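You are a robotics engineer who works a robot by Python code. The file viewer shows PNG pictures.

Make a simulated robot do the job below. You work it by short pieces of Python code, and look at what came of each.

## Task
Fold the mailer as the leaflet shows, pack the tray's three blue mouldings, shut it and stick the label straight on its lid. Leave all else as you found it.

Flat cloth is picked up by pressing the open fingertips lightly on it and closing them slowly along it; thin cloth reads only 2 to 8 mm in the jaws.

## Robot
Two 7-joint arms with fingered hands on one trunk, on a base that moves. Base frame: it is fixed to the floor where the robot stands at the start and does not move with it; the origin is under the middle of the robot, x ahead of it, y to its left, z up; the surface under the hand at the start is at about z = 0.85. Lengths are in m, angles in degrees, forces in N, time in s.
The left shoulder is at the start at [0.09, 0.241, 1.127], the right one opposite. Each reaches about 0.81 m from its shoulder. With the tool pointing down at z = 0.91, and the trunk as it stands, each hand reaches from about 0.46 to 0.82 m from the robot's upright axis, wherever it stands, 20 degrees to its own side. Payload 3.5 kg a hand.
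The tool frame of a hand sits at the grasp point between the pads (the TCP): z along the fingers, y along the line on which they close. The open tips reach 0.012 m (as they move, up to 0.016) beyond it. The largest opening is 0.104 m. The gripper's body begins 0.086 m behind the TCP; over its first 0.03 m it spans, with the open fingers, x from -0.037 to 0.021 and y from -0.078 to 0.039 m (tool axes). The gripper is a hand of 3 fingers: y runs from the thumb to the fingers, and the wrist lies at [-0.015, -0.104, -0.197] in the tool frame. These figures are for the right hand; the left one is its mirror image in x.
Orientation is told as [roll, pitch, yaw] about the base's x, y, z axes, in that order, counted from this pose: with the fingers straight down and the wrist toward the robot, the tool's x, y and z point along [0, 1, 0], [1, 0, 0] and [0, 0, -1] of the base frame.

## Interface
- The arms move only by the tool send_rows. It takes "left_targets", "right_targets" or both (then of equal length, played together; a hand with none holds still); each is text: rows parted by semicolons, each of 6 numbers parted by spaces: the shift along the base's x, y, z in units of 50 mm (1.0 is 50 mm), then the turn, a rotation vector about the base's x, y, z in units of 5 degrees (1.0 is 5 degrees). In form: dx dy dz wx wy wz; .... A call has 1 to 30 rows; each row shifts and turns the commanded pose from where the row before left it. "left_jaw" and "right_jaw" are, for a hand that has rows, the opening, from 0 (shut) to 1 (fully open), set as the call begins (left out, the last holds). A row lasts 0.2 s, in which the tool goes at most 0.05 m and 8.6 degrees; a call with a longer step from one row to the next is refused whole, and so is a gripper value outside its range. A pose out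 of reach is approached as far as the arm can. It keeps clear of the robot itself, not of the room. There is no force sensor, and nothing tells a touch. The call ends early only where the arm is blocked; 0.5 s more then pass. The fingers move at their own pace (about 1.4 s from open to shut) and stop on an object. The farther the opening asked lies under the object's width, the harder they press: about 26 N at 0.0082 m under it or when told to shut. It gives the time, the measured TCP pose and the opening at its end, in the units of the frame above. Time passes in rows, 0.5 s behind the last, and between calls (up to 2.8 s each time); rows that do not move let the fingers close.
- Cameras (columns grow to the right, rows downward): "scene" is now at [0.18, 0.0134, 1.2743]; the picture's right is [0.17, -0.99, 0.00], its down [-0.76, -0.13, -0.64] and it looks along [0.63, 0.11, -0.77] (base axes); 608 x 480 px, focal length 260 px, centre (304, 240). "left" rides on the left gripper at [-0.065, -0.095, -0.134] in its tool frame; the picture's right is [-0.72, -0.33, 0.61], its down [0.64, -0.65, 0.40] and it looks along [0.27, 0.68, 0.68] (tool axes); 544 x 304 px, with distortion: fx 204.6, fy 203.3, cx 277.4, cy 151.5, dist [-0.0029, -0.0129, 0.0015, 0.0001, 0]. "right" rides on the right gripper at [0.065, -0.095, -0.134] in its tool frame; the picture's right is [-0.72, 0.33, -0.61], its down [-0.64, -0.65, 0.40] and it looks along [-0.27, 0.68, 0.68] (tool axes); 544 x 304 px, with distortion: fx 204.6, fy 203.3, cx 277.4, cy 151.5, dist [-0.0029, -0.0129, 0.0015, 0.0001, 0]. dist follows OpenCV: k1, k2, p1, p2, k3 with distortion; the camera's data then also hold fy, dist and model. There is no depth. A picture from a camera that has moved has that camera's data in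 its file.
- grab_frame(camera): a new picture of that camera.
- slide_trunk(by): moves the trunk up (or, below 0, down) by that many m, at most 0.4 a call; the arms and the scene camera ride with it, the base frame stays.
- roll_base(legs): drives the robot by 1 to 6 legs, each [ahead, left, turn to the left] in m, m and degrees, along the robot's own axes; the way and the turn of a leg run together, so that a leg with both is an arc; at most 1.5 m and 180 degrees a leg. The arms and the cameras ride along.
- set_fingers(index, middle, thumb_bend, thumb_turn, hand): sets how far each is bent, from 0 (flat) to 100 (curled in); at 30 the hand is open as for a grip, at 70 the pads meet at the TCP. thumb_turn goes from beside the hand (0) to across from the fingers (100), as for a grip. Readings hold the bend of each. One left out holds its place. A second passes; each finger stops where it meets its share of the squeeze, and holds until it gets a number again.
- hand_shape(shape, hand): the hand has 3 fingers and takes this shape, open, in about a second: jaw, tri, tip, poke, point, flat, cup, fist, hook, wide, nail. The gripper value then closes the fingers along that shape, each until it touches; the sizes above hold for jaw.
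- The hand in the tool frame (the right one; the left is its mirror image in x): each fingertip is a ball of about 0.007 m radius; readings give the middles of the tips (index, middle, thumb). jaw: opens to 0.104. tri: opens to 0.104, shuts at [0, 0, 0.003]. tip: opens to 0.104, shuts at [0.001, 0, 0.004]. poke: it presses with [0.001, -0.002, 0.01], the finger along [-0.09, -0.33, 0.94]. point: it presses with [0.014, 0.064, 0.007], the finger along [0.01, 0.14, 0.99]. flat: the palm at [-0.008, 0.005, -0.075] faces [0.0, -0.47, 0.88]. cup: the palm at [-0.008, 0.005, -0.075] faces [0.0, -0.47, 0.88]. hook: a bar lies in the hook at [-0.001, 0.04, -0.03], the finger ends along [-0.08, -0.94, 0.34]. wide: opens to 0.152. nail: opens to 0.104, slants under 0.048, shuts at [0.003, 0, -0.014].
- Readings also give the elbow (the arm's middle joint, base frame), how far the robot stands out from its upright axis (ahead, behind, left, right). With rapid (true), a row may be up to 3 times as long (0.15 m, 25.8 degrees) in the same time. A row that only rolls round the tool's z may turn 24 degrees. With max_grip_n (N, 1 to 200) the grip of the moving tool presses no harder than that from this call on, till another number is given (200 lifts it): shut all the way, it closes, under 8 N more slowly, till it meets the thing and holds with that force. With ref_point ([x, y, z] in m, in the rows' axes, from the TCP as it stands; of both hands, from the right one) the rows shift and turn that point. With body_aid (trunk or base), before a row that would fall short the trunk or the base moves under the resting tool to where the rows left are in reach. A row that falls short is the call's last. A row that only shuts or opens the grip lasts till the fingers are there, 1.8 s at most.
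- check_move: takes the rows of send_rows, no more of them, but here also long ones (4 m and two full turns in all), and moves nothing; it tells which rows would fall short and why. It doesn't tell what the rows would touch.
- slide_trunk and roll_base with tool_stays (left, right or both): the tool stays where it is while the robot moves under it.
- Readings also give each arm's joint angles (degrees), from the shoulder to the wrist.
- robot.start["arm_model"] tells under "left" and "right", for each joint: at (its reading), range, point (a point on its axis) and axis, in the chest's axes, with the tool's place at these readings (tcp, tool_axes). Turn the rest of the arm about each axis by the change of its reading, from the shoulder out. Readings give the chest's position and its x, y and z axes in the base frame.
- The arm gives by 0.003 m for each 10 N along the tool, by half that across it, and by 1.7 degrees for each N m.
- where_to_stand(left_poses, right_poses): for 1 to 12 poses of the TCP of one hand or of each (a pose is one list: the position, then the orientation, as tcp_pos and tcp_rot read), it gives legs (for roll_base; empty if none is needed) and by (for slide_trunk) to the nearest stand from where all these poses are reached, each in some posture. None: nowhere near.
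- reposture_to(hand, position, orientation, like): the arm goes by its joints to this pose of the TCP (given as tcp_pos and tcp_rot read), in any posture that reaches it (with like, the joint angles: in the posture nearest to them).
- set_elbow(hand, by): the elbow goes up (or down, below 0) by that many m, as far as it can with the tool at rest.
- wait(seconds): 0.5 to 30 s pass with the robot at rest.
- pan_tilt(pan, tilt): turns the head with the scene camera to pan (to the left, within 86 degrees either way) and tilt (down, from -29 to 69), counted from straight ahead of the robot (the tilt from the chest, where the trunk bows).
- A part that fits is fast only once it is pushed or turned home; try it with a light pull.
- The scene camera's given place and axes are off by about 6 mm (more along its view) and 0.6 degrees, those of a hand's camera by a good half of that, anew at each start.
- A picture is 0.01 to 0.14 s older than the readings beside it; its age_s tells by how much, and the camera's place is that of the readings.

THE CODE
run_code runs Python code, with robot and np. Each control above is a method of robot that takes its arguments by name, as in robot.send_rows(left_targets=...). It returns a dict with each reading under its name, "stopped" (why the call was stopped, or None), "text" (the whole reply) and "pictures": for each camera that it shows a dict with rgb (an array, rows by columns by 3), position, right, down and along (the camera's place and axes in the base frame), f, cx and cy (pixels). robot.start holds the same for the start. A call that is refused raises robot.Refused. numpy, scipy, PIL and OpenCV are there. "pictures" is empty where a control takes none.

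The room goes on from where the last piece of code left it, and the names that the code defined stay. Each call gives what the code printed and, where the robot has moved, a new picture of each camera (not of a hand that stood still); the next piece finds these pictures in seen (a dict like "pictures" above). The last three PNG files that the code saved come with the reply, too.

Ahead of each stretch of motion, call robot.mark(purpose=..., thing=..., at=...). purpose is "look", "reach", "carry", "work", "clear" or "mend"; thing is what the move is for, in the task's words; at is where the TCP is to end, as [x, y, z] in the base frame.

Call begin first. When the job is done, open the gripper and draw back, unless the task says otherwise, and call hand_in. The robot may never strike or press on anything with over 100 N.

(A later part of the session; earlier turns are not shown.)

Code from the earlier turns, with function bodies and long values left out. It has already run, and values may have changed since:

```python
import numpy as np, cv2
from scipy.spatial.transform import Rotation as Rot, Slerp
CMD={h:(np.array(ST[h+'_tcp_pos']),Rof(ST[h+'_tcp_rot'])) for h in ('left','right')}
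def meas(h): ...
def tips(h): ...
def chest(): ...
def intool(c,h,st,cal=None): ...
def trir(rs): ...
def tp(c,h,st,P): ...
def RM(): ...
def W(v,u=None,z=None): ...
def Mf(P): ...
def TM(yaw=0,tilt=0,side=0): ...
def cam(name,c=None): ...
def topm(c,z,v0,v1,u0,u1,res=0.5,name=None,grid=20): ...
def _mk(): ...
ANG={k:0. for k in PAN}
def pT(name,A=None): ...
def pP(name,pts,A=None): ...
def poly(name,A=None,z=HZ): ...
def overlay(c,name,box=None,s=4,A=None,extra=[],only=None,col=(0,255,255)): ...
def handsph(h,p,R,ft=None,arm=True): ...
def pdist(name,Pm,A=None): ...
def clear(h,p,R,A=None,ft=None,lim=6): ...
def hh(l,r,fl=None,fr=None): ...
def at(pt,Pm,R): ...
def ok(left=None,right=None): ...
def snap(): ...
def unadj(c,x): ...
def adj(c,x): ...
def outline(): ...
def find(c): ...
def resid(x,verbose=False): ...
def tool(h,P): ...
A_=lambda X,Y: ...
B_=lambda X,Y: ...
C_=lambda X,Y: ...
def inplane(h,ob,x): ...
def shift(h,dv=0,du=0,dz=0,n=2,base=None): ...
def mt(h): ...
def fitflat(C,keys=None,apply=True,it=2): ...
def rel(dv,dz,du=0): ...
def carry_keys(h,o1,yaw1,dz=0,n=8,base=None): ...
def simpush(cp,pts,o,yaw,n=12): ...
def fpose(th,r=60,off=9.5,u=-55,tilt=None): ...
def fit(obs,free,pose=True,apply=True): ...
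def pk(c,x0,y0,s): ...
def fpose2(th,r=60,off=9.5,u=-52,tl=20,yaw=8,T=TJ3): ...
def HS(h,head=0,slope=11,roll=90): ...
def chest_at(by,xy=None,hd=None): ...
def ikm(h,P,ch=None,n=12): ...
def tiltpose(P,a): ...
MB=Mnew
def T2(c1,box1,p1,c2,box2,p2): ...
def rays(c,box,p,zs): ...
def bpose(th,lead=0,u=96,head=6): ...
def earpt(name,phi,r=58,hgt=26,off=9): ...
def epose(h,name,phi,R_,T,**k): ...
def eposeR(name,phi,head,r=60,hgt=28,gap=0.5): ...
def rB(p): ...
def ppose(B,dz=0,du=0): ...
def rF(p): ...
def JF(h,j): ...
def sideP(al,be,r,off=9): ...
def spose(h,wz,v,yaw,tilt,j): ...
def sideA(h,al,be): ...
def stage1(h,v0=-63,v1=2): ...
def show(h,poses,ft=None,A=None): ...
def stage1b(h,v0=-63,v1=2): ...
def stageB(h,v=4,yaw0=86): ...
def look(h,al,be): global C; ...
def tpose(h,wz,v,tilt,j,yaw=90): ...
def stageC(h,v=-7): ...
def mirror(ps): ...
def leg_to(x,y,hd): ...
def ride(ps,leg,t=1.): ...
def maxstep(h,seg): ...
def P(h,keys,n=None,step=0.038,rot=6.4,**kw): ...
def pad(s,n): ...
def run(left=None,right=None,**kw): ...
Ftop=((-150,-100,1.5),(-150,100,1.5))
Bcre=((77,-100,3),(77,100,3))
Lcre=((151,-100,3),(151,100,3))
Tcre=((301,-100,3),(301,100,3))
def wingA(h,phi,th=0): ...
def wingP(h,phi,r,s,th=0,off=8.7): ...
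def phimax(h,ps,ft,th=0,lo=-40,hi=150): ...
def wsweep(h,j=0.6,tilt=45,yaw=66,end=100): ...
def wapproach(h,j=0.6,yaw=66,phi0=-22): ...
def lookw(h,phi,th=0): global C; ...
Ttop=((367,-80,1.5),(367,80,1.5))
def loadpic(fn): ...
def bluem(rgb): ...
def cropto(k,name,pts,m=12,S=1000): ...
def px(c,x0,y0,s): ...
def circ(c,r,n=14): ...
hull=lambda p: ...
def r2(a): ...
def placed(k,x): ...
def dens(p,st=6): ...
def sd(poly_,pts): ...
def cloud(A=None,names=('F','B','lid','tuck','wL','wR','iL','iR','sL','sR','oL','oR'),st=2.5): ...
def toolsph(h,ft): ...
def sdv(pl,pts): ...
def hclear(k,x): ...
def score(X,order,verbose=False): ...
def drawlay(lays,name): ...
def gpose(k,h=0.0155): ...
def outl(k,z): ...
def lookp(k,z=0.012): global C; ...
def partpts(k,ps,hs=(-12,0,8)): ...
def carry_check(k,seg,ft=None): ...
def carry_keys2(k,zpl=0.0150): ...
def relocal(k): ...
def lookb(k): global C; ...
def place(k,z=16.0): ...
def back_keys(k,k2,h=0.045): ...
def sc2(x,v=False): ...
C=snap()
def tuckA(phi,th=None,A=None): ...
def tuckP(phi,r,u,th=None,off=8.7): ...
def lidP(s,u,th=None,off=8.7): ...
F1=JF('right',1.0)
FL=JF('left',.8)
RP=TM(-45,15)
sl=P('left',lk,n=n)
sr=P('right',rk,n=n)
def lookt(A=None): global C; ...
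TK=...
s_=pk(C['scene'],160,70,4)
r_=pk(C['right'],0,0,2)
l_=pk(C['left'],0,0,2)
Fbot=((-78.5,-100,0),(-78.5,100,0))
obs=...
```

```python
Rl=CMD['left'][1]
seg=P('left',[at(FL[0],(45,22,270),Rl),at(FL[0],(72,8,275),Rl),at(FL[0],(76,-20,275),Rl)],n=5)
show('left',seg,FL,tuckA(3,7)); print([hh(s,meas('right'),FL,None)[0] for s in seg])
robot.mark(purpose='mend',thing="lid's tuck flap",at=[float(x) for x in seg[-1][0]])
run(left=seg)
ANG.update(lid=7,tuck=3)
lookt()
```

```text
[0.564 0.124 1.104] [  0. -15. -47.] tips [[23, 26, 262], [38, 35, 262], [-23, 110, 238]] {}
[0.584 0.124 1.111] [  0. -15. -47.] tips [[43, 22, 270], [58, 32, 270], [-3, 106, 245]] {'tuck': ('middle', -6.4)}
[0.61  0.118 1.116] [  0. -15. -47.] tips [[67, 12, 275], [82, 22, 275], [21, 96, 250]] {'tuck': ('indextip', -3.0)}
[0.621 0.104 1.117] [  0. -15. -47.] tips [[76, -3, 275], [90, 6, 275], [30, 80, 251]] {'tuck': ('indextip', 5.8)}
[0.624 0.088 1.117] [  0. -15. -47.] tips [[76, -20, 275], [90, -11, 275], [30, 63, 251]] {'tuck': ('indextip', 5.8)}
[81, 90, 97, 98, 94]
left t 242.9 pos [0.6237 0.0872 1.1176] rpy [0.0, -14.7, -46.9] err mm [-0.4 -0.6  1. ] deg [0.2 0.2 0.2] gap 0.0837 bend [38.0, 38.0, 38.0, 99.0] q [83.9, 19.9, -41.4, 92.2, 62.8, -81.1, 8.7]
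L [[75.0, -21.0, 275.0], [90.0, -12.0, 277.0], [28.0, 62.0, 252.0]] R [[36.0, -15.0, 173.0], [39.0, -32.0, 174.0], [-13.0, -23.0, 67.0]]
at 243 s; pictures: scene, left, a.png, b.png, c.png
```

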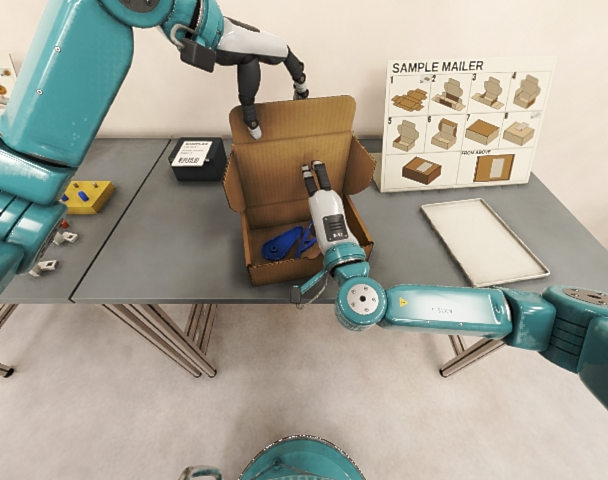

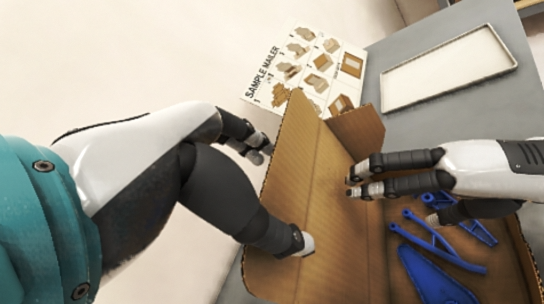

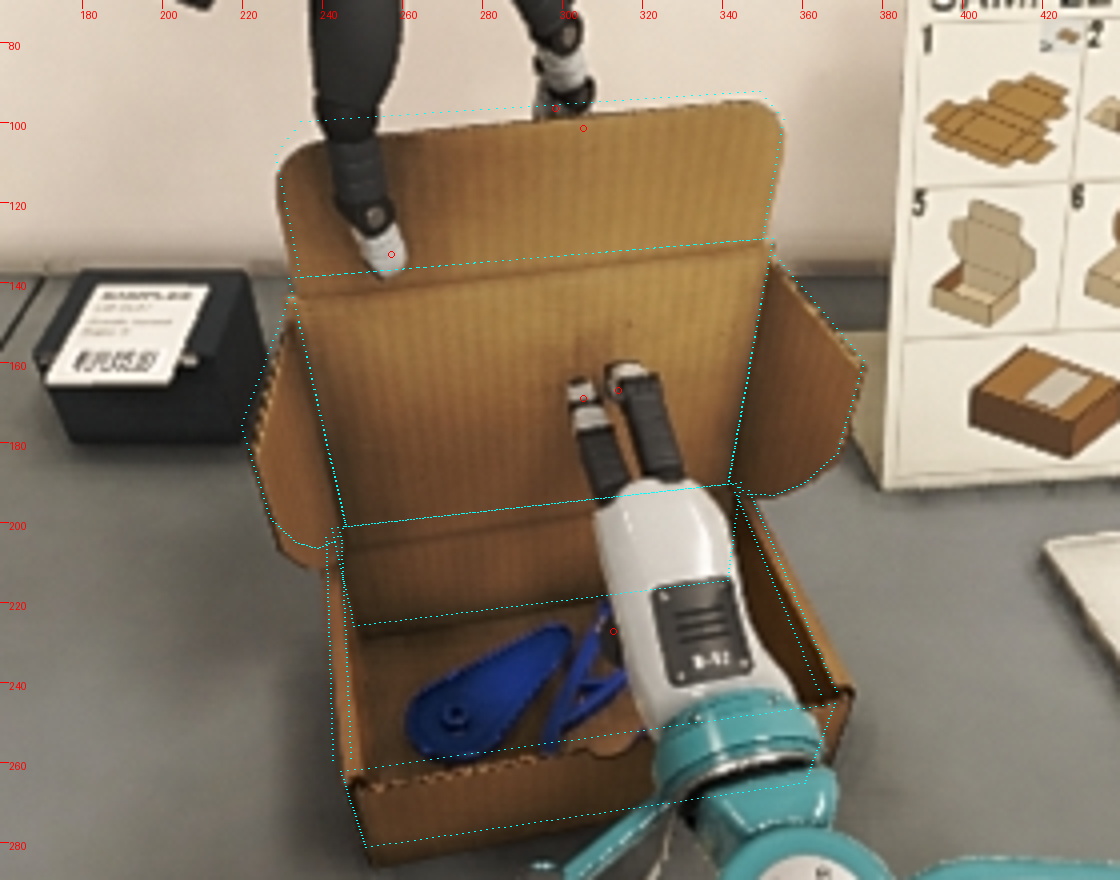

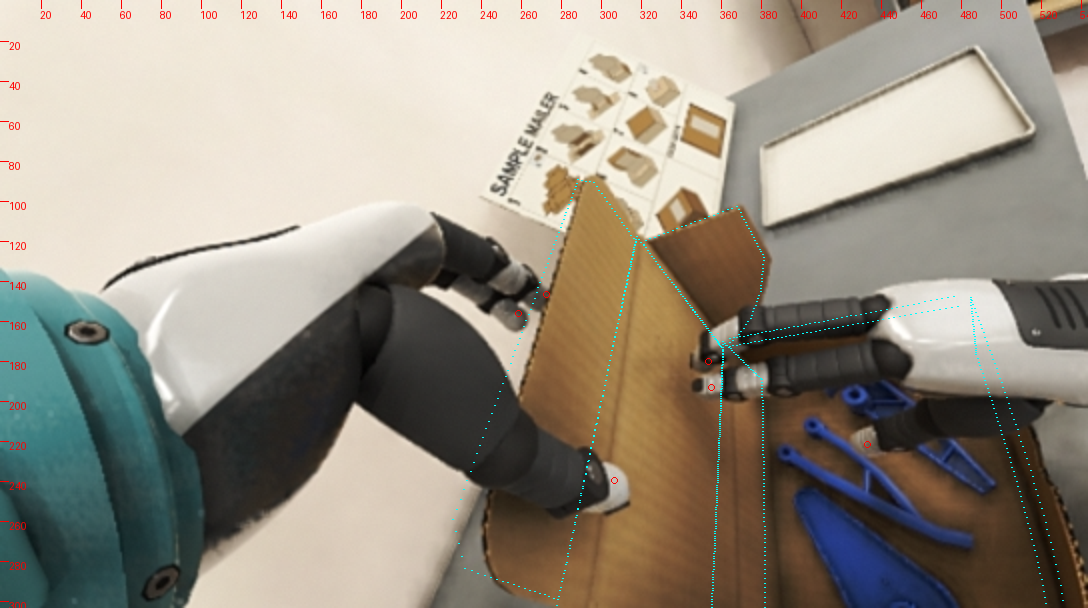

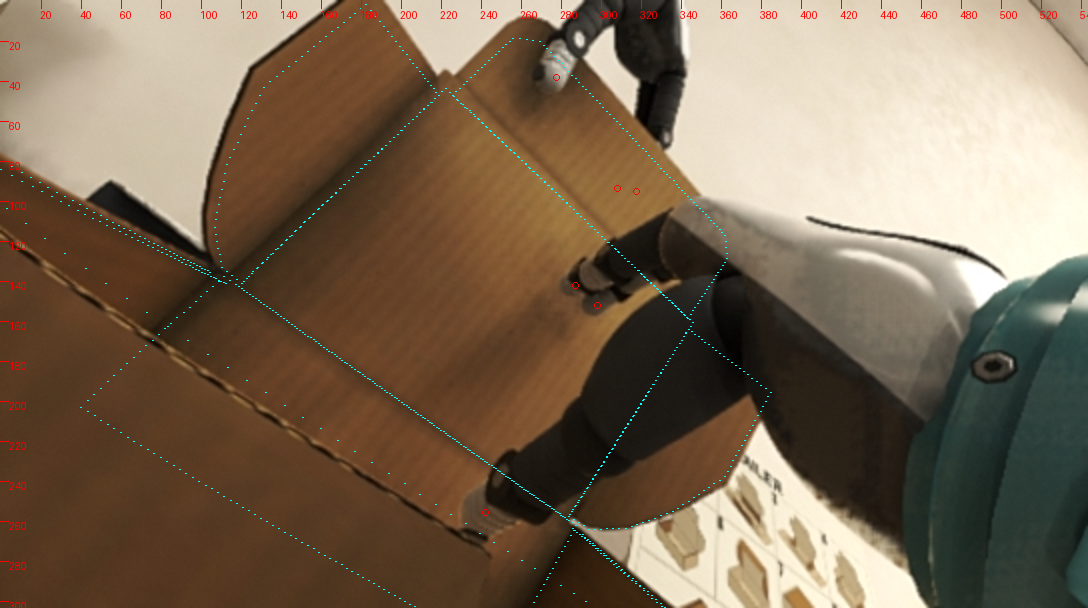

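```python
s_=pk(C['scene'],160,70,4); r_=pk(C['right'],0,0,2); l_=pk(C['left'],0,0,2)
obs=[s_('F',Ftop,400,783),s_('F',Ftop,560,757),s_('F',(-150,114.5,1.5),357,790),s_('F',(-150,-114.5,1.5),850,700),s_('base',Fbot,400,862),s_('base',Fbot,560,837),
 s_('B',Lcre,400,540),s_('B',Lcre,570,517),s_('base',Bcre,420,630),s_('base',Bcre,560,607),s_('lid',Tcre,330,295),s_('lid',Tcre,720,248),s_('tuck',Ttop,420,133),s_('tuck',Ttop,720,101),
 s_('wR',(274,-171,1.5),866,368),
 r_('lid',(301,107,3),446,70),r_('wL',(220,171,1.5),250,67),r_('F',Ftop,100,298),r_('F',Ftop,400,497),r_('tuck',Ttop,640,124),
 l_('tuck',Ttop,563,240),l_('tuck',Ttop,528,365),l_('wR',(274,-171,1.5),742,207),l_('wR',(220,-171,1.5),771,262),l_('lid',Tcre,620,345),l_('lid',Tcre,597,520),l_('F',Ftop,1040,480)]
fit(obs,['F','B','lid','tuck','wL','wR']); print(MB)
lookt()
```

```text
shift [-6.  -2.3] dyaw 2.77 {'F': np.float64(86.0), 'B': np.float64(88.0), 'lid': np.float64(7.1), 'tuck': np.float64(4.3), 'wL': np.float64(64.3), 'wR': np.float64(66.6)} res [-0.1 -0.8 -0.2  0.1 -0.7  0.6  0.9 -0.5 -1.2 -1.6 -0.5 -0.3 -0.6  0.3 -0.9  0.2 -1.6 -0.2  0.9  0.8  0.6 -1.2  0.3 -1.2  1.5  1.5 -0.1  0.2  0.6 -1.2 -1.
  2.4  0.7  2.2]
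{'o': array([0.5685, 0.0515, 0.8503]), 'yaw': np.float64(12.977635560398275)}
L [[80.0, -23.0, 275.0], [96.0, -15.0, 277.0], [37.0, 63.0, 252.0]] R [[42.0, -15.0, 173.0], [43.0, -32.0, 174.0], [-8.0, -20.0, 67.0]]
at 243 s; pictures: a.png, b.png, c.png
```

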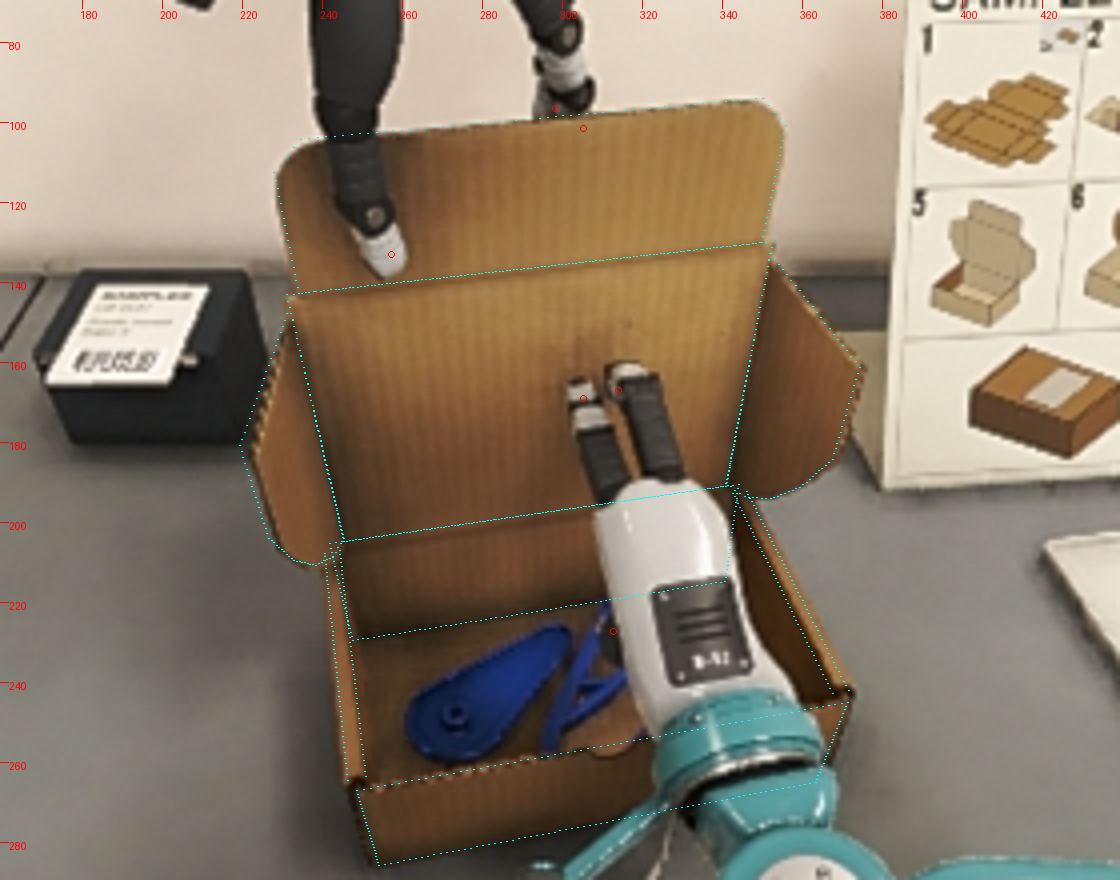

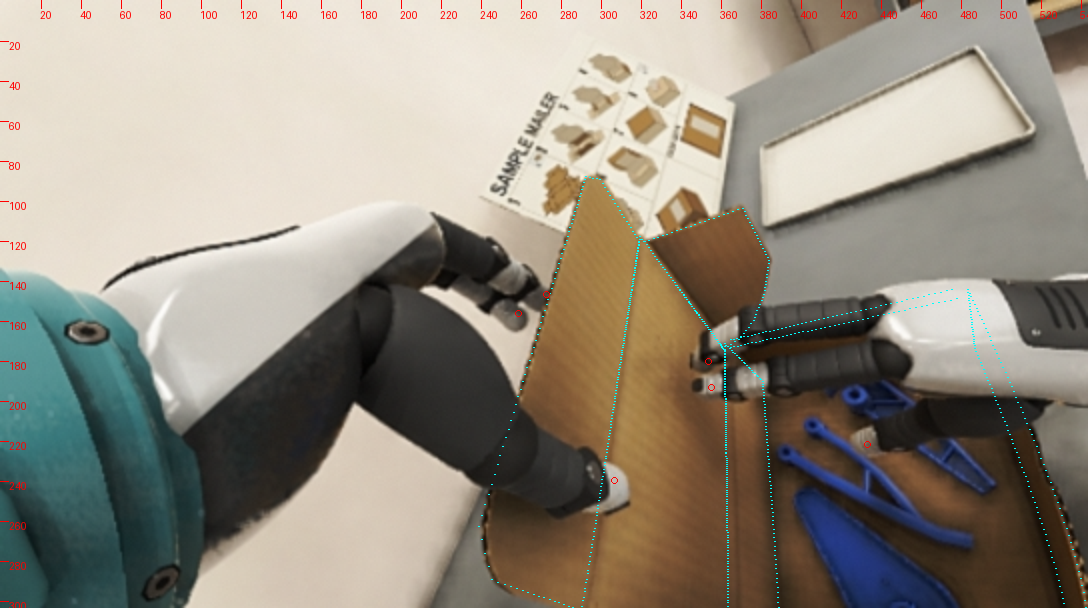

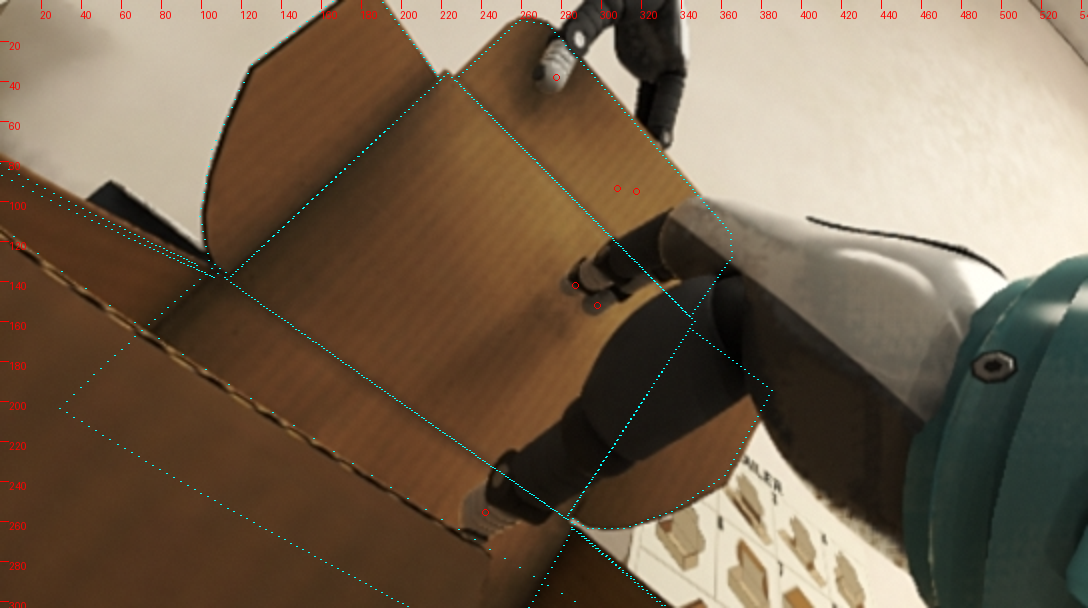

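```python
ANG['B']=89; TH=14.0
RS=TM(1,65)
def supp(s,dv=2): return at(F1[0],lidP(s,-15,TH,-8.7)+[dv,0,0],RS)
Rl=CMD['left'][1]
plan=[(-18,53,120),(-4,54,134),(10,54,134),(24,53,134),(37,52,134),(49,51,131),(61,50,124),(73,49,113),(84,48,102),(94,47,92),(104,46,84)]
SL=[at(FL[0],tuckP(phi,r,-22,TH),Rl) for phi,r,s in plan]; SR=[supp(s) for phi,r,s in plan]
SL[0]=at(FL[0],(68,-22,275),Rl); SL[1]=at(FL[0],(54,-22,274),Rl)
for (phi,r,s),a,b in zip(plan,SL,SR):
    A=tuckA(max(phi,3),TH); print(phi,np.round(Mf(a[0]+a[1]@FL[0])),clear('left',*a,A,FL,8),np.round(Mf(b[0]+b[1]@F1[0])),clear('right',*b,A,F1,14),hh(a,b,FL,F1)[0])
print(maxstep('left',SL),maxstep('right',SR),ok(SL,SR))
```

```text
-18 [ 68. -22. 275.] {'tuck': ('thumb', -7.3)} [ 45. -15. 190.] {'lid': ('middletip', -2.0)} 74
-4 [ 54. -22. 274.] {'tuck': ('thumb', 6.4)} [ 42. -15. 204.] {'lid': ('middletip', -2.0), 'tuck': ('middletip', 10.2)} 57
10 [ 31. -22. 275.] {'tuck': ('indextip', 0.2)} [ 42. -15. 204.] {'lid': ('middletip', -2.0), 'tuck': ('middletip', 10.0)} 53
24 [ 20. -22. 269.] {'tuck': ('indextip', 0.2)} [ 42. -15. 204.] {'lid': ('middletip', -2.0), 'tuck': ('middletip', 9.7)} 46
37 [ 10. -22. 262.] {'tuck': ('indextip', 0.2)} [ 42. -15. 204.] {'lid': ('middletip', -2.0), 'tuck': ('middletip', 9.5)} 37
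49 [  4. -22. 253.] {'tuck': ('indextip', 0.2)} [ 42. -15. 201.] {'lid': ('middletip', -2.0), 'tuck': ('middletip', 12.2)} 31
61 [ -1. -22. 244.] {'tuck': ('indextip', 0.2)} [ 44. -15. 194.] {'lid': ('middletip', -2.0)} 28
73 [ -4. -22. 234.] {'tuck': ('indextip', 0.2)} [ 46. -15. 184.] {'lid': ('middletip', -2.0)} 28
84 [ -4. -22. 224.] {'tuck': ('middletip', -1.6)} [ 49. -15. 173.] {'lid': ('middletip', -2.0)} 29
94 [ -3. -22. 216.] {'tuck': ('middletip', -4.1)} [ 51. -15. 163.] {'lid': ('middletip', -2.0)} 30
104 [ -0. -22. 209.] {'tuck': ('middletip', -6.5)} [ 53. -15. 155.] {'lid': ('middletip', -2.0)} 30
(np.float64(0.0226), np.float64(0.0)) (np.float64(0.0164), np.float64(1.0)) True
at 243 s; pictures: scene
```

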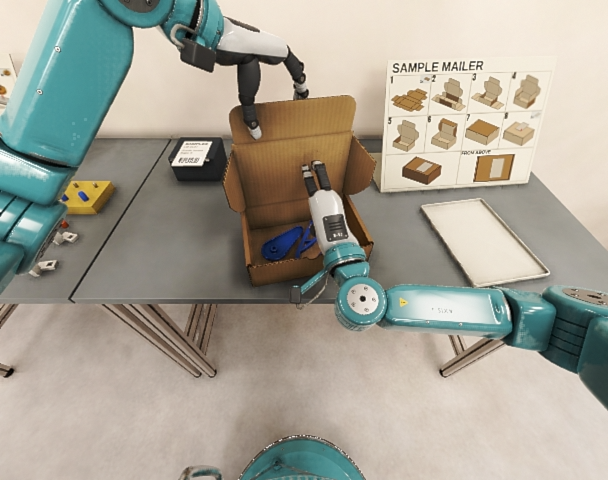

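```python
def pitch(R,a): return Rot.from_rotvec(RM()@np.array([0,-np.radians(a),0])).as_matrix()@R
for i,(phi,r,s) in enumerate(plan):
    if i>=2: SL[i]=at(FL[0],tuckP(phi,r,-22,TH),pitch(Rl,np.interp(phi,[49,104],[0,24])))
for (phi,r,s),a,b in list(zip(plan,SL,SR))[5:]:
    A=tuckA(max(phi,3),TH); print(phi,np.round(Mf(a[0]+np.array(FL)@a[1].T)).tolist(),clear('left',*a,A,FL,8),hh(a,b,FL,F1))
if ok(SL,SR):
    robot.mark(purpose='work',thing="lid's tuck flap",at=[float(x) for x in SL[-1][0]])
    run(SL[:6],SR[:6])
    lookt(tuckA(47,TH))
```

```text
49 [[4.0, -22.0, 253.0], [18.0, -14.0, 253.0], [-39.0, 63.0, 229.0]] {'tuck': ('indextip', 0.2)} (31, 'indextip', 'index')
61 [[-1.0, -22.0, 244.0], [14.0, -14.0, 245.0], [-41.0, 63.0, 216.0]] {'tuck': ('indextip', 0.2)} (28, 'indextip', 'index')
73 [[-4.0, -22.0, 234.0], [11.0, -14.0, 236.0], [-41.0, 63.0, 202.0]] {'tuck': ('indextip', 0.2)} (28, 'indextip', 'index')
84 [[-4.0, -22.0, 224.0], [10.0, -14.0, 228.0], [-39.0, 63.0, 190.0]] {'tuck': ('indextip', 0.2)} (29, 'indextip', 'index')
94 [[-3.0, -22.0, 216.0], [11.0, -14.0, 221.0], [-35.0, 63.0, 179.0]] {'tuck': ('indextip', 0.2)} (30, 'indextip', 'index')
104 [[-0.0, -22.0, 209.0], [13.0, -14.0, 215.0], [-29.0, 63.0, 169.0]] {'tuck': ('middletip', -0.6)} (30, 'indextip', 'index')
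left t 244.5 pos [0.5498 0.0712 1.0963] rpy [0.1, -15.3, -46.4] err mm [1.1 1.1 1.4] deg [-0.2 -0.3  0.7] gap 0.0828 bend [36.0, 38.0, 38.0, 99.0] q [78.0, 22.8, -42.5, 112.4, 58.4, -85.2, 23.0]
right t 244.5 pos [0.5835 0.0332 0.9996] rpy [-0.2, -65.5, 14.3] err mm [-3.4 -0.5 -0.1] deg [ 0.  -0.5  0.1] gap 0.097 bend [32.0, 31.0, 34.0, 97.0] q [62.6, 29.3, -86.6, 118.4, -47.8, -73.6, 91.6]
L [[9.0, -22.0, 258.0], [21.0, -13.0, 256.0], [-38.0, 63.0, 230.0]] R [[37.0, -15.0, 198.0], [38.0, -32.0, 201.0], [-13.0, -20.0, 94.0]]
at 246 s; pictures: scene, right, left, a.png, b.png, c.png
```

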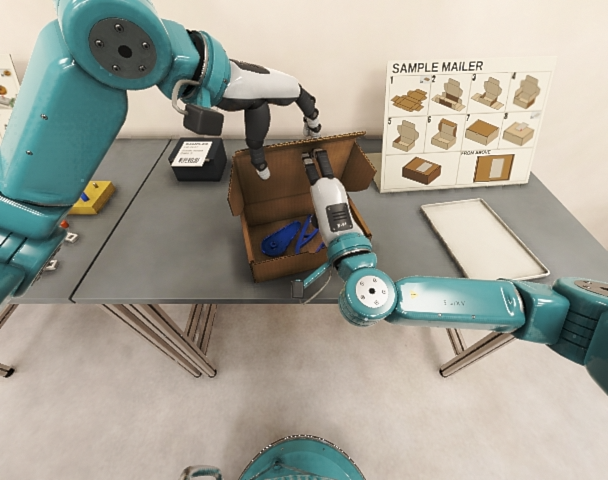

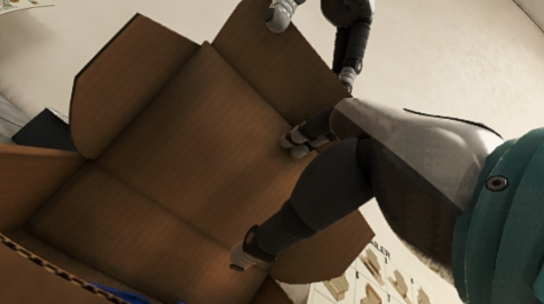

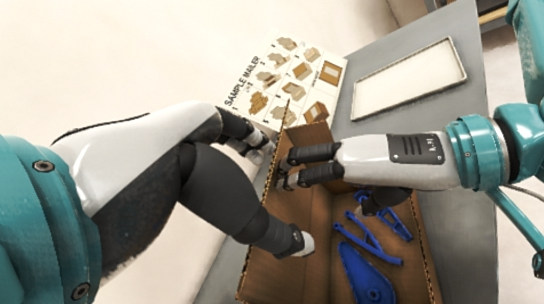

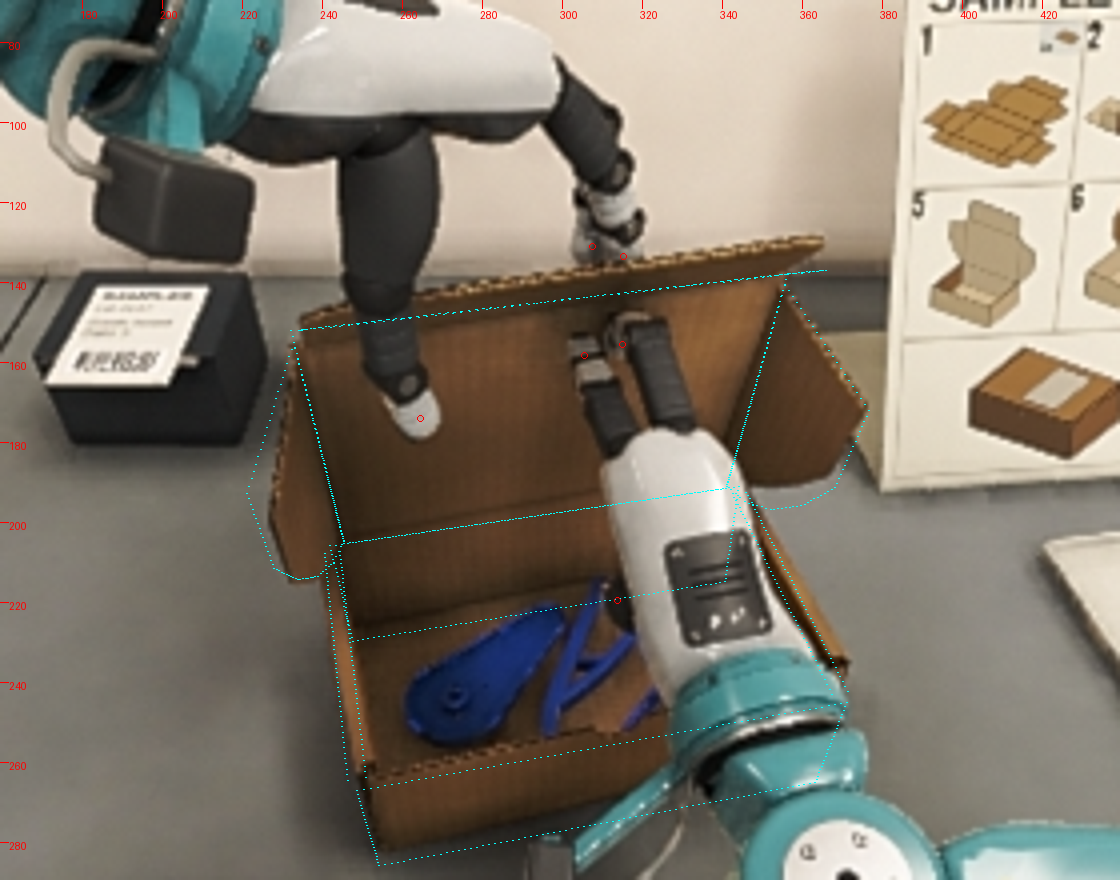

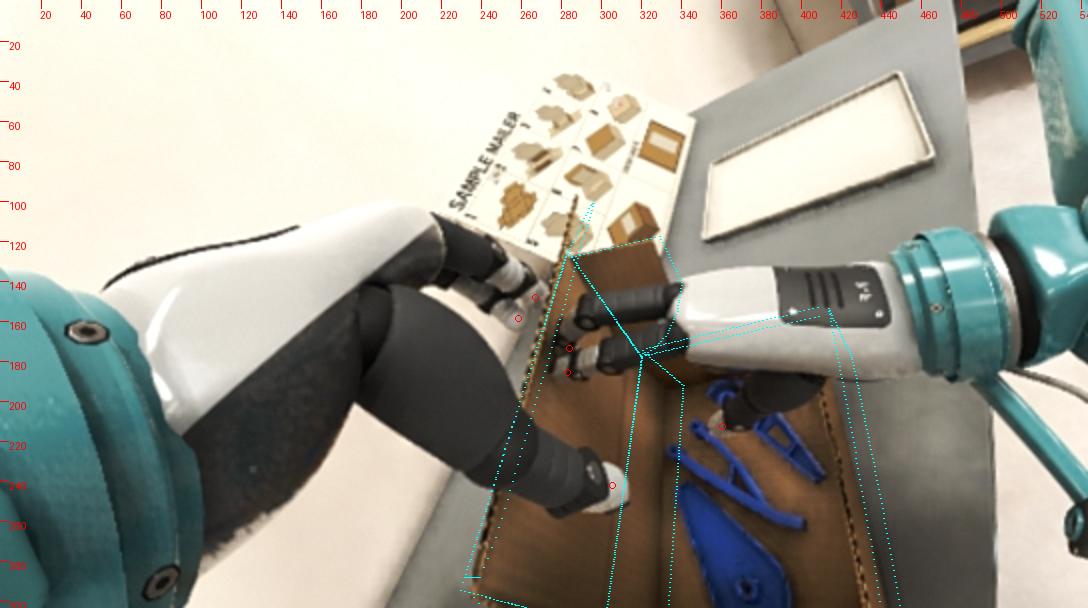

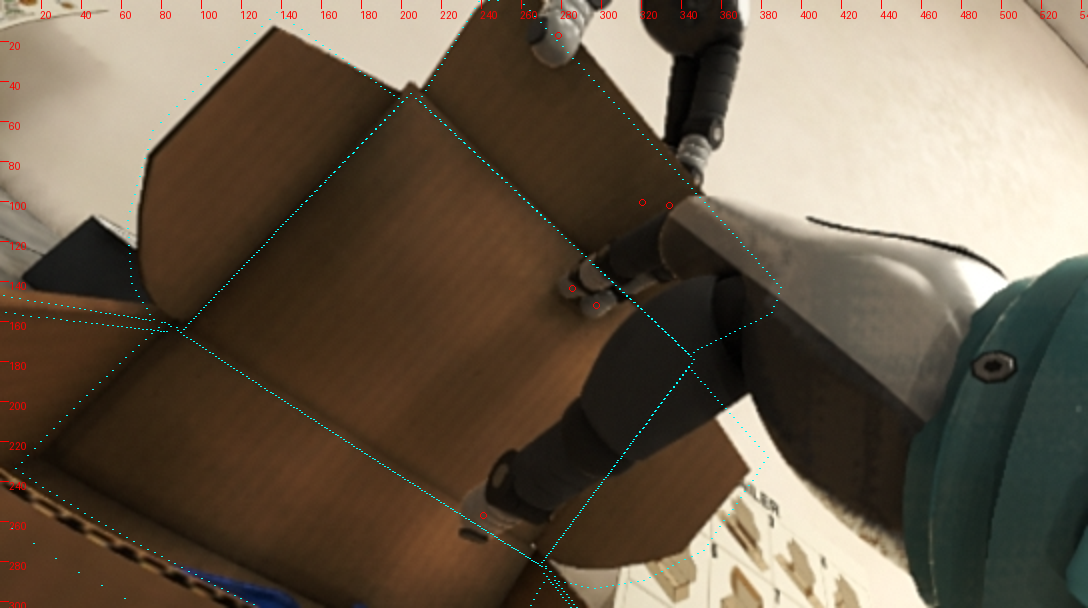

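```python
s_=pk(C['scene'],160,70,4); r_=pk(C['right'],0,0,2); l_=pk(C['left'],0,0,2)
obs=[s_('F',Ftop,400,772),s_('F',Ftop,560,735),s_('F',(-150,114.5,1.5),366,776),s_('base',Fbot,410,847),s_('base',Fbot,520,828),
 s_('B',Lcre,400,528),s_('B',Lcre,570,496),s_('base',Bcre,420,618),s_('base',Bcre,560,594),s_('tuck',Ttop,460,291),s_('tuck',Ttop,780,243),
 s_('wR',(274,-171,1.5),868,407),s_('wL',(274,171,1.5),272,510),
 r_('lid',(301,107,3),411,84),r_('wL',(220,171,1.5),149,157),r_('wL',(274,171,1.5),273,28),r_('F',Ftop,50,502),r_('F',Ftop,200,581),r_('tuck',Ttop,640,115),r_('wR',(274,-171,1.5),749,469),r_('base',(75.5,109.7,3),62,455),
 l_('tuck',Ttop,563,245),l_('tuck',Ttop,478,560),l_('wR',(274,-171,1.5),652,245),l_('F',Ftop,835,440),l_('F',Ftop,870,580)]
ANG.update(lid=19,tuck=35)
fit(obs,['F','B','lid','tuck','wL','wR']); print(MB)
lookt()
def relt():
    for h in ('left','right'):
        pn='tuck' if h=='left' else 'lid'
        T=pT(pn); print(h,pn,np.round((Mf(tips(h))-T[:3,3])@T[:3,:3]-[151 if pn=='lid' else 301,0,0],1).tolist(),clear(h,*meas(h),None,None,15))
relt()
```

```text
shift [15.  -1.1] dyaw 3.18 {'F': np.float64(84.3), 'B': np.float64(92.3), 'lid': np.float64(15.5), 'tuck': np.float64(32.4), 'wL': np.float64(69.5), 'wR': np.float64(63.6)} res [ -0.6  -0.3   0.6   0.2   0.2  -1.5   0.4   0.6  -0.7  -1.6   0.5   1.   -0.6   0.4  -0.1   2.1  -2.2   1.4   0.   -0.4   0.2   0.1   0.7   0.8   3.2   0.2
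   0.5 -14.    4.8   0.2  -1.1   0.3  -1.   -2.7  -4.6]
{'o': array([0.5833, 0.0538, 0.8503]), 'yaw': np.float64(16.153083988641914)}
L [[-8.0, -21.0, 258.0], [5.0, -12.0, 256.0], [-50.0, 67.0, 230.0]] R [[21.0, -15.0, 198.0], [21.0, -32.0, 201.0], [-29.0, -18.0, 94.0]]
left tuck [[52.6, -20.9, -5.9], [42.1, -12.5, -12.8], [67.6, 67.4, 42.0]] {'tuck': ('indextip', -1.1)}
right lid [[133.2, -14.7, 13.9], [135.8, -31.8, 13.2], [49.5, -17.8, 93.4]] {'lid': ('middletip', 3.2), 'tuck': ('middletip', 10.0)}
at 247 s; pictures: a.png, b.png, c.png
```

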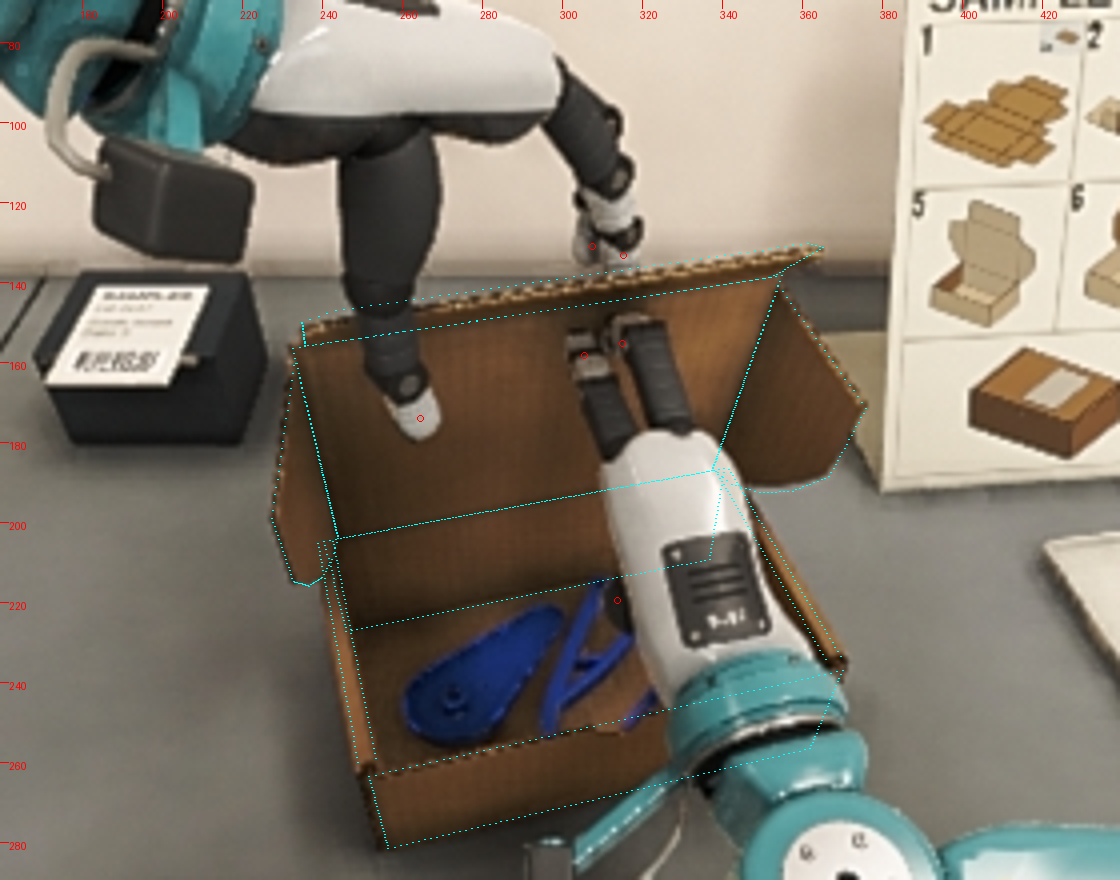

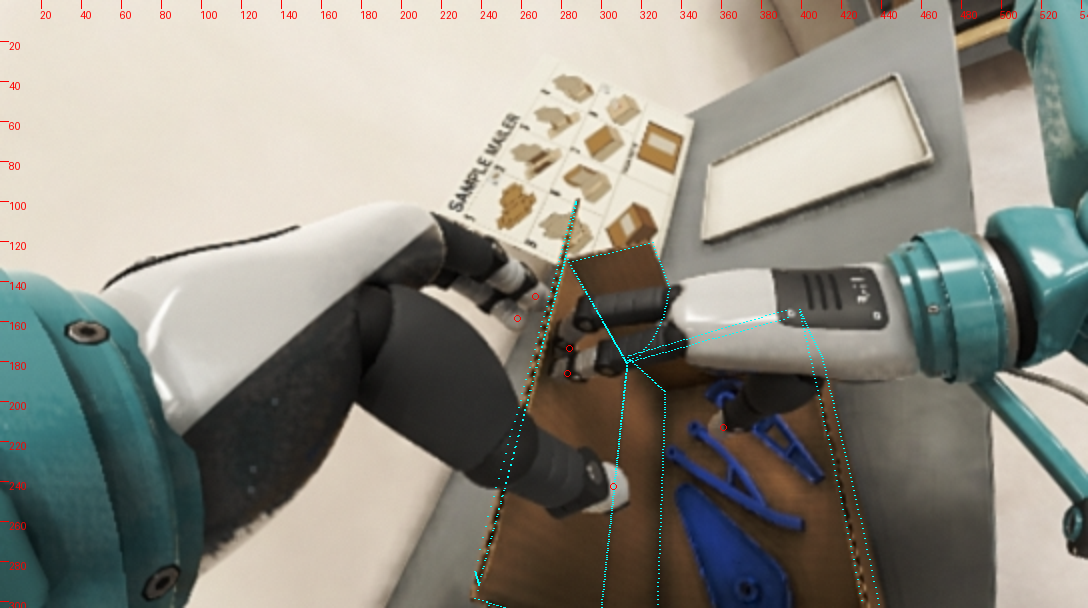

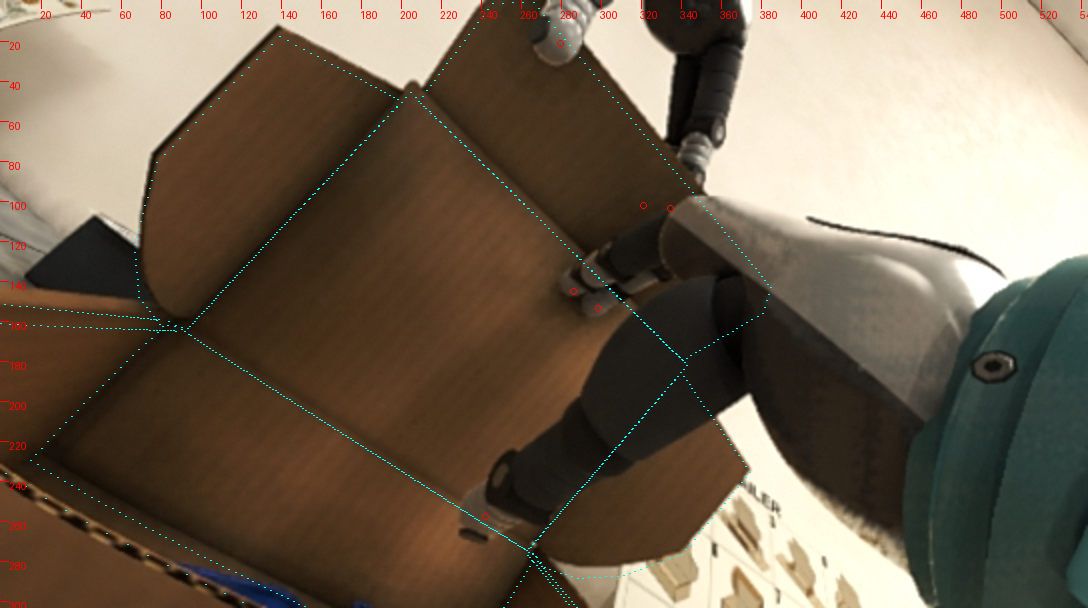

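```python
ANG.update(B=90.5,lid=17.5,F=85.5); TH=17.5
t0_=Mf(CMD['right'][0]+CMD['right'][1]@F1[0]); RS2=CMD['right'][1]; dl=np.array([np.sin(np.radians(18)),0,-np.cos(np.radians(18))])
plan=[(50,52,7),(62,51,17),(74,50,28),(86,49,39),(97,48,48),(108,47,55)]
SL=[at(FL[0],tuckP(phi,r,-21,TH),pitch(Rl,np.interp(phi,[40,108],[0,27]))) for phi,r,d in plan]; SR=[at(F1[0],t0_+dl*d,RS2) for phi,r,d in plan]
print(np.round(Mf(CMD['left'][0]+CMD['left'][1]@FL[0])))
for (phi,r,s),a,b in zip(plan,SL,SR):
    A=tuckA(phi-5,TH); print(phi,np.round(Mf(a[0]+a[1]@FL[0])),clear('left',*a,A,FL,8),np.round(Mf(b[0]+b[1]@F1[0])),clear('right',*b,A,F1,18),hh(a,b,FL,F1)[0])
if ok(SL,SR):
    robot.mark(purpose='work',thing="lid's tuck flap",at=[float(x) for x in SL[-1][0]])
    run(SL[:3],SR[:3])
    lookt(tuckA(68,TH))
```

```text
[-13. -20. 253.]
50 [-15. -21. 246.] {'tuck': ('indextip', -4.4)} [ 29. -15. 195.] {'lid': ('indextip', 0.0), 'tuck': ('indextip', 15.3)} 30
62 [-19. -21. 236.] {'tuck': ('indextip', -4.3)} [ 32. -15. 185.] {'lid': ('indextip', 0.0)} 28
74 [-20. -21. 225.] {'tuck': ('indextip', -4.2)} [ 35. -15. 175.] {'lid': ('indextip', 0.0)} 28
86 [-20. -21. 215.] {'tuck': ('indextip', -4.1)} [ 39. -15. 164.] {'F': ('thumb', 16.3), 'lid': ('indextip', 0.0)} 28
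97 [-17. -21. 206.] {'tuck': ('indextip', -4.0)} [ 41. -15. 156.] {'F': ('thumb', 10.2), 'lid': ('indextip', 0.0)} 27
108 [-13. -21. 198.] {'tuck': ('middletip', -5.0)} [ 44. -15. 149.] {'F': ('thumb', 6.7), 'lid': ('indextip', 0.0), 'tuck': ('middle', 16.1)} 26
left t 248.1 pos [0.5432 0.068  1.0661] rpy [12.8, -21.3, -50.7] err mm [-0.6  0.1  3. ] deg [-0.5 -0.3  0.3] gap 0.0832 bend [39.0, 38.0, 38.0, 99.0] q [72.1, 25.9, -48.2, 123.8, 42.7, -80.5, 22.9]
right t 248.1 pos [0.5924 0.0362 0.9744] rpy [0.2, -65.5, 14.1] err mm [-2.8  0.1  1.3] deg [ 0.2 -0.5  0.3] gap 0.0988 bend [30.0, 30.0, 34.0, 97.0] q [60.3, 28.1, -87.1, 113.2, -51.3, -71.4, 95.4]
L [[-21.0, -20.0, 228.0], [-6.0, -14.0, 233.0], [-53.0, 66.0, 195.0]] R [[31.0, -16.0, 177.0], [32.0, -33.0, 177.0], [-19.0, -19.0, 69.0]]
at 248 s; pictures: scene, right, left, a.png, b.png, c.png
```

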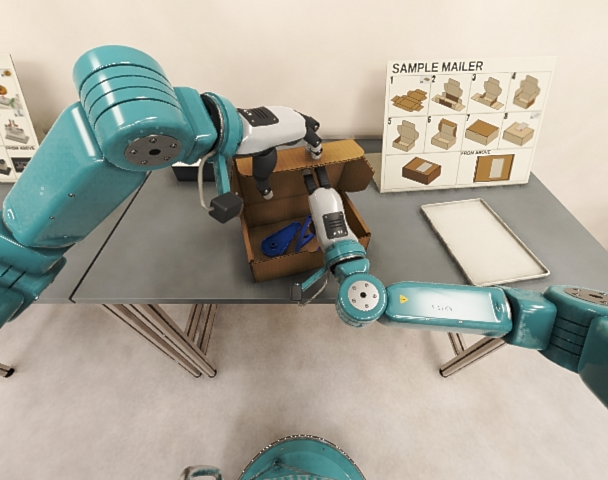

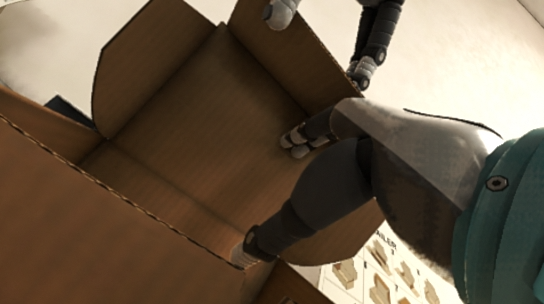

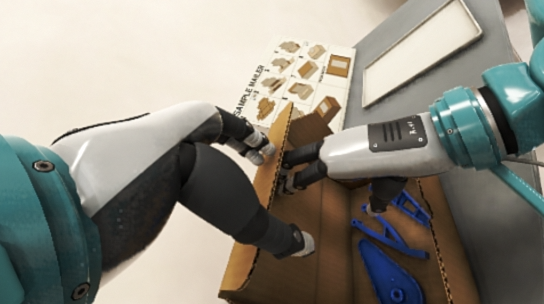

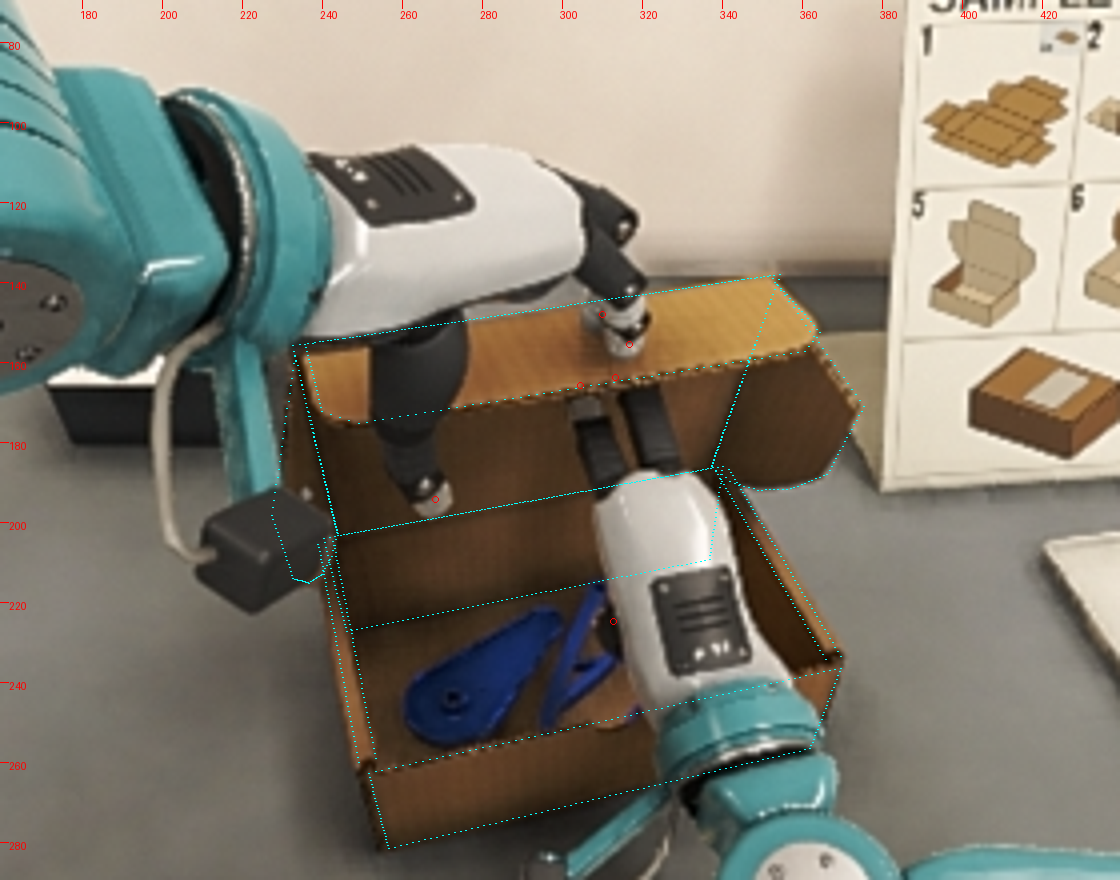

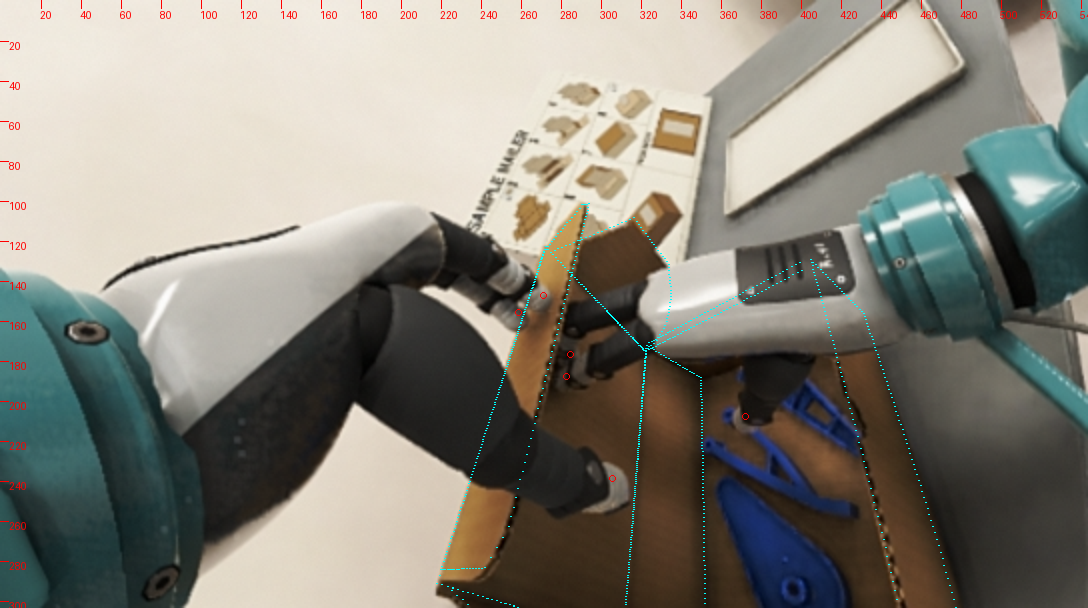

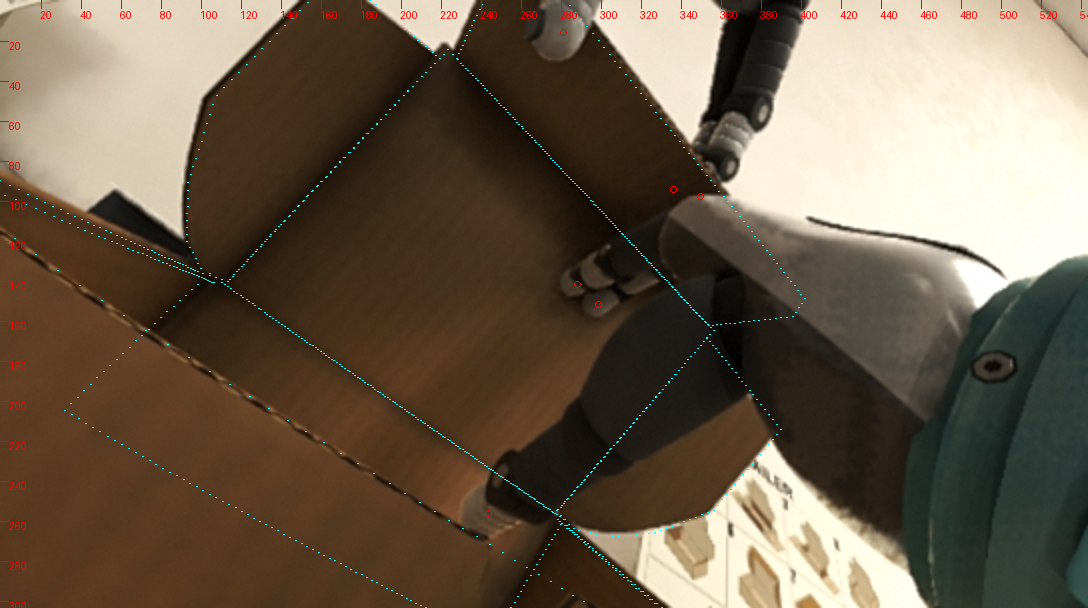

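```python
SR2=[at(F1[0],t0_+dl*d,RS2) for d in (37,44,49)]
run(SL[3:],SR2)
lookt(tuckA(102,TH))
```

```text
left t 249.3 pos [0.5511 0.0718 1.0373] rpy [26.8, -26.2, -56.6] err mm [-2.7  1.   4.6] deg [-0.6 -0.6 -0.1] gap 0.0841 bend [39.0, 37.0, 38.0, 99.0] q [65.7, 28.9, -54.5, 129.0, 25.0, -73.2, 19.9]
right t 249.3 pos [0.5988 0.039  0.9528] rpy [0.0, -65.1, 14.0] err mm [-2.6  1.1 -0.3] deg [ 0.  -0.1  0. ] gap 0.0988 bend [30.0, 30.0, 34.0, 97.0] q [59.9, 27.0, -88.7, 109.0, -53.2, -70.6, 98.9]
L [[-17.0, -17.0, 201.0], [-2.0, -12.0, 212.0], [-38.0, 68.0, 163.0]] R [[38.0, -15.0, 155.0], [39.0, -30.0, 154.0], [-12.0, -18.0, 48.0]]
at 249 s; pictures: scene, right, left, a.png, b.png, c.png
```

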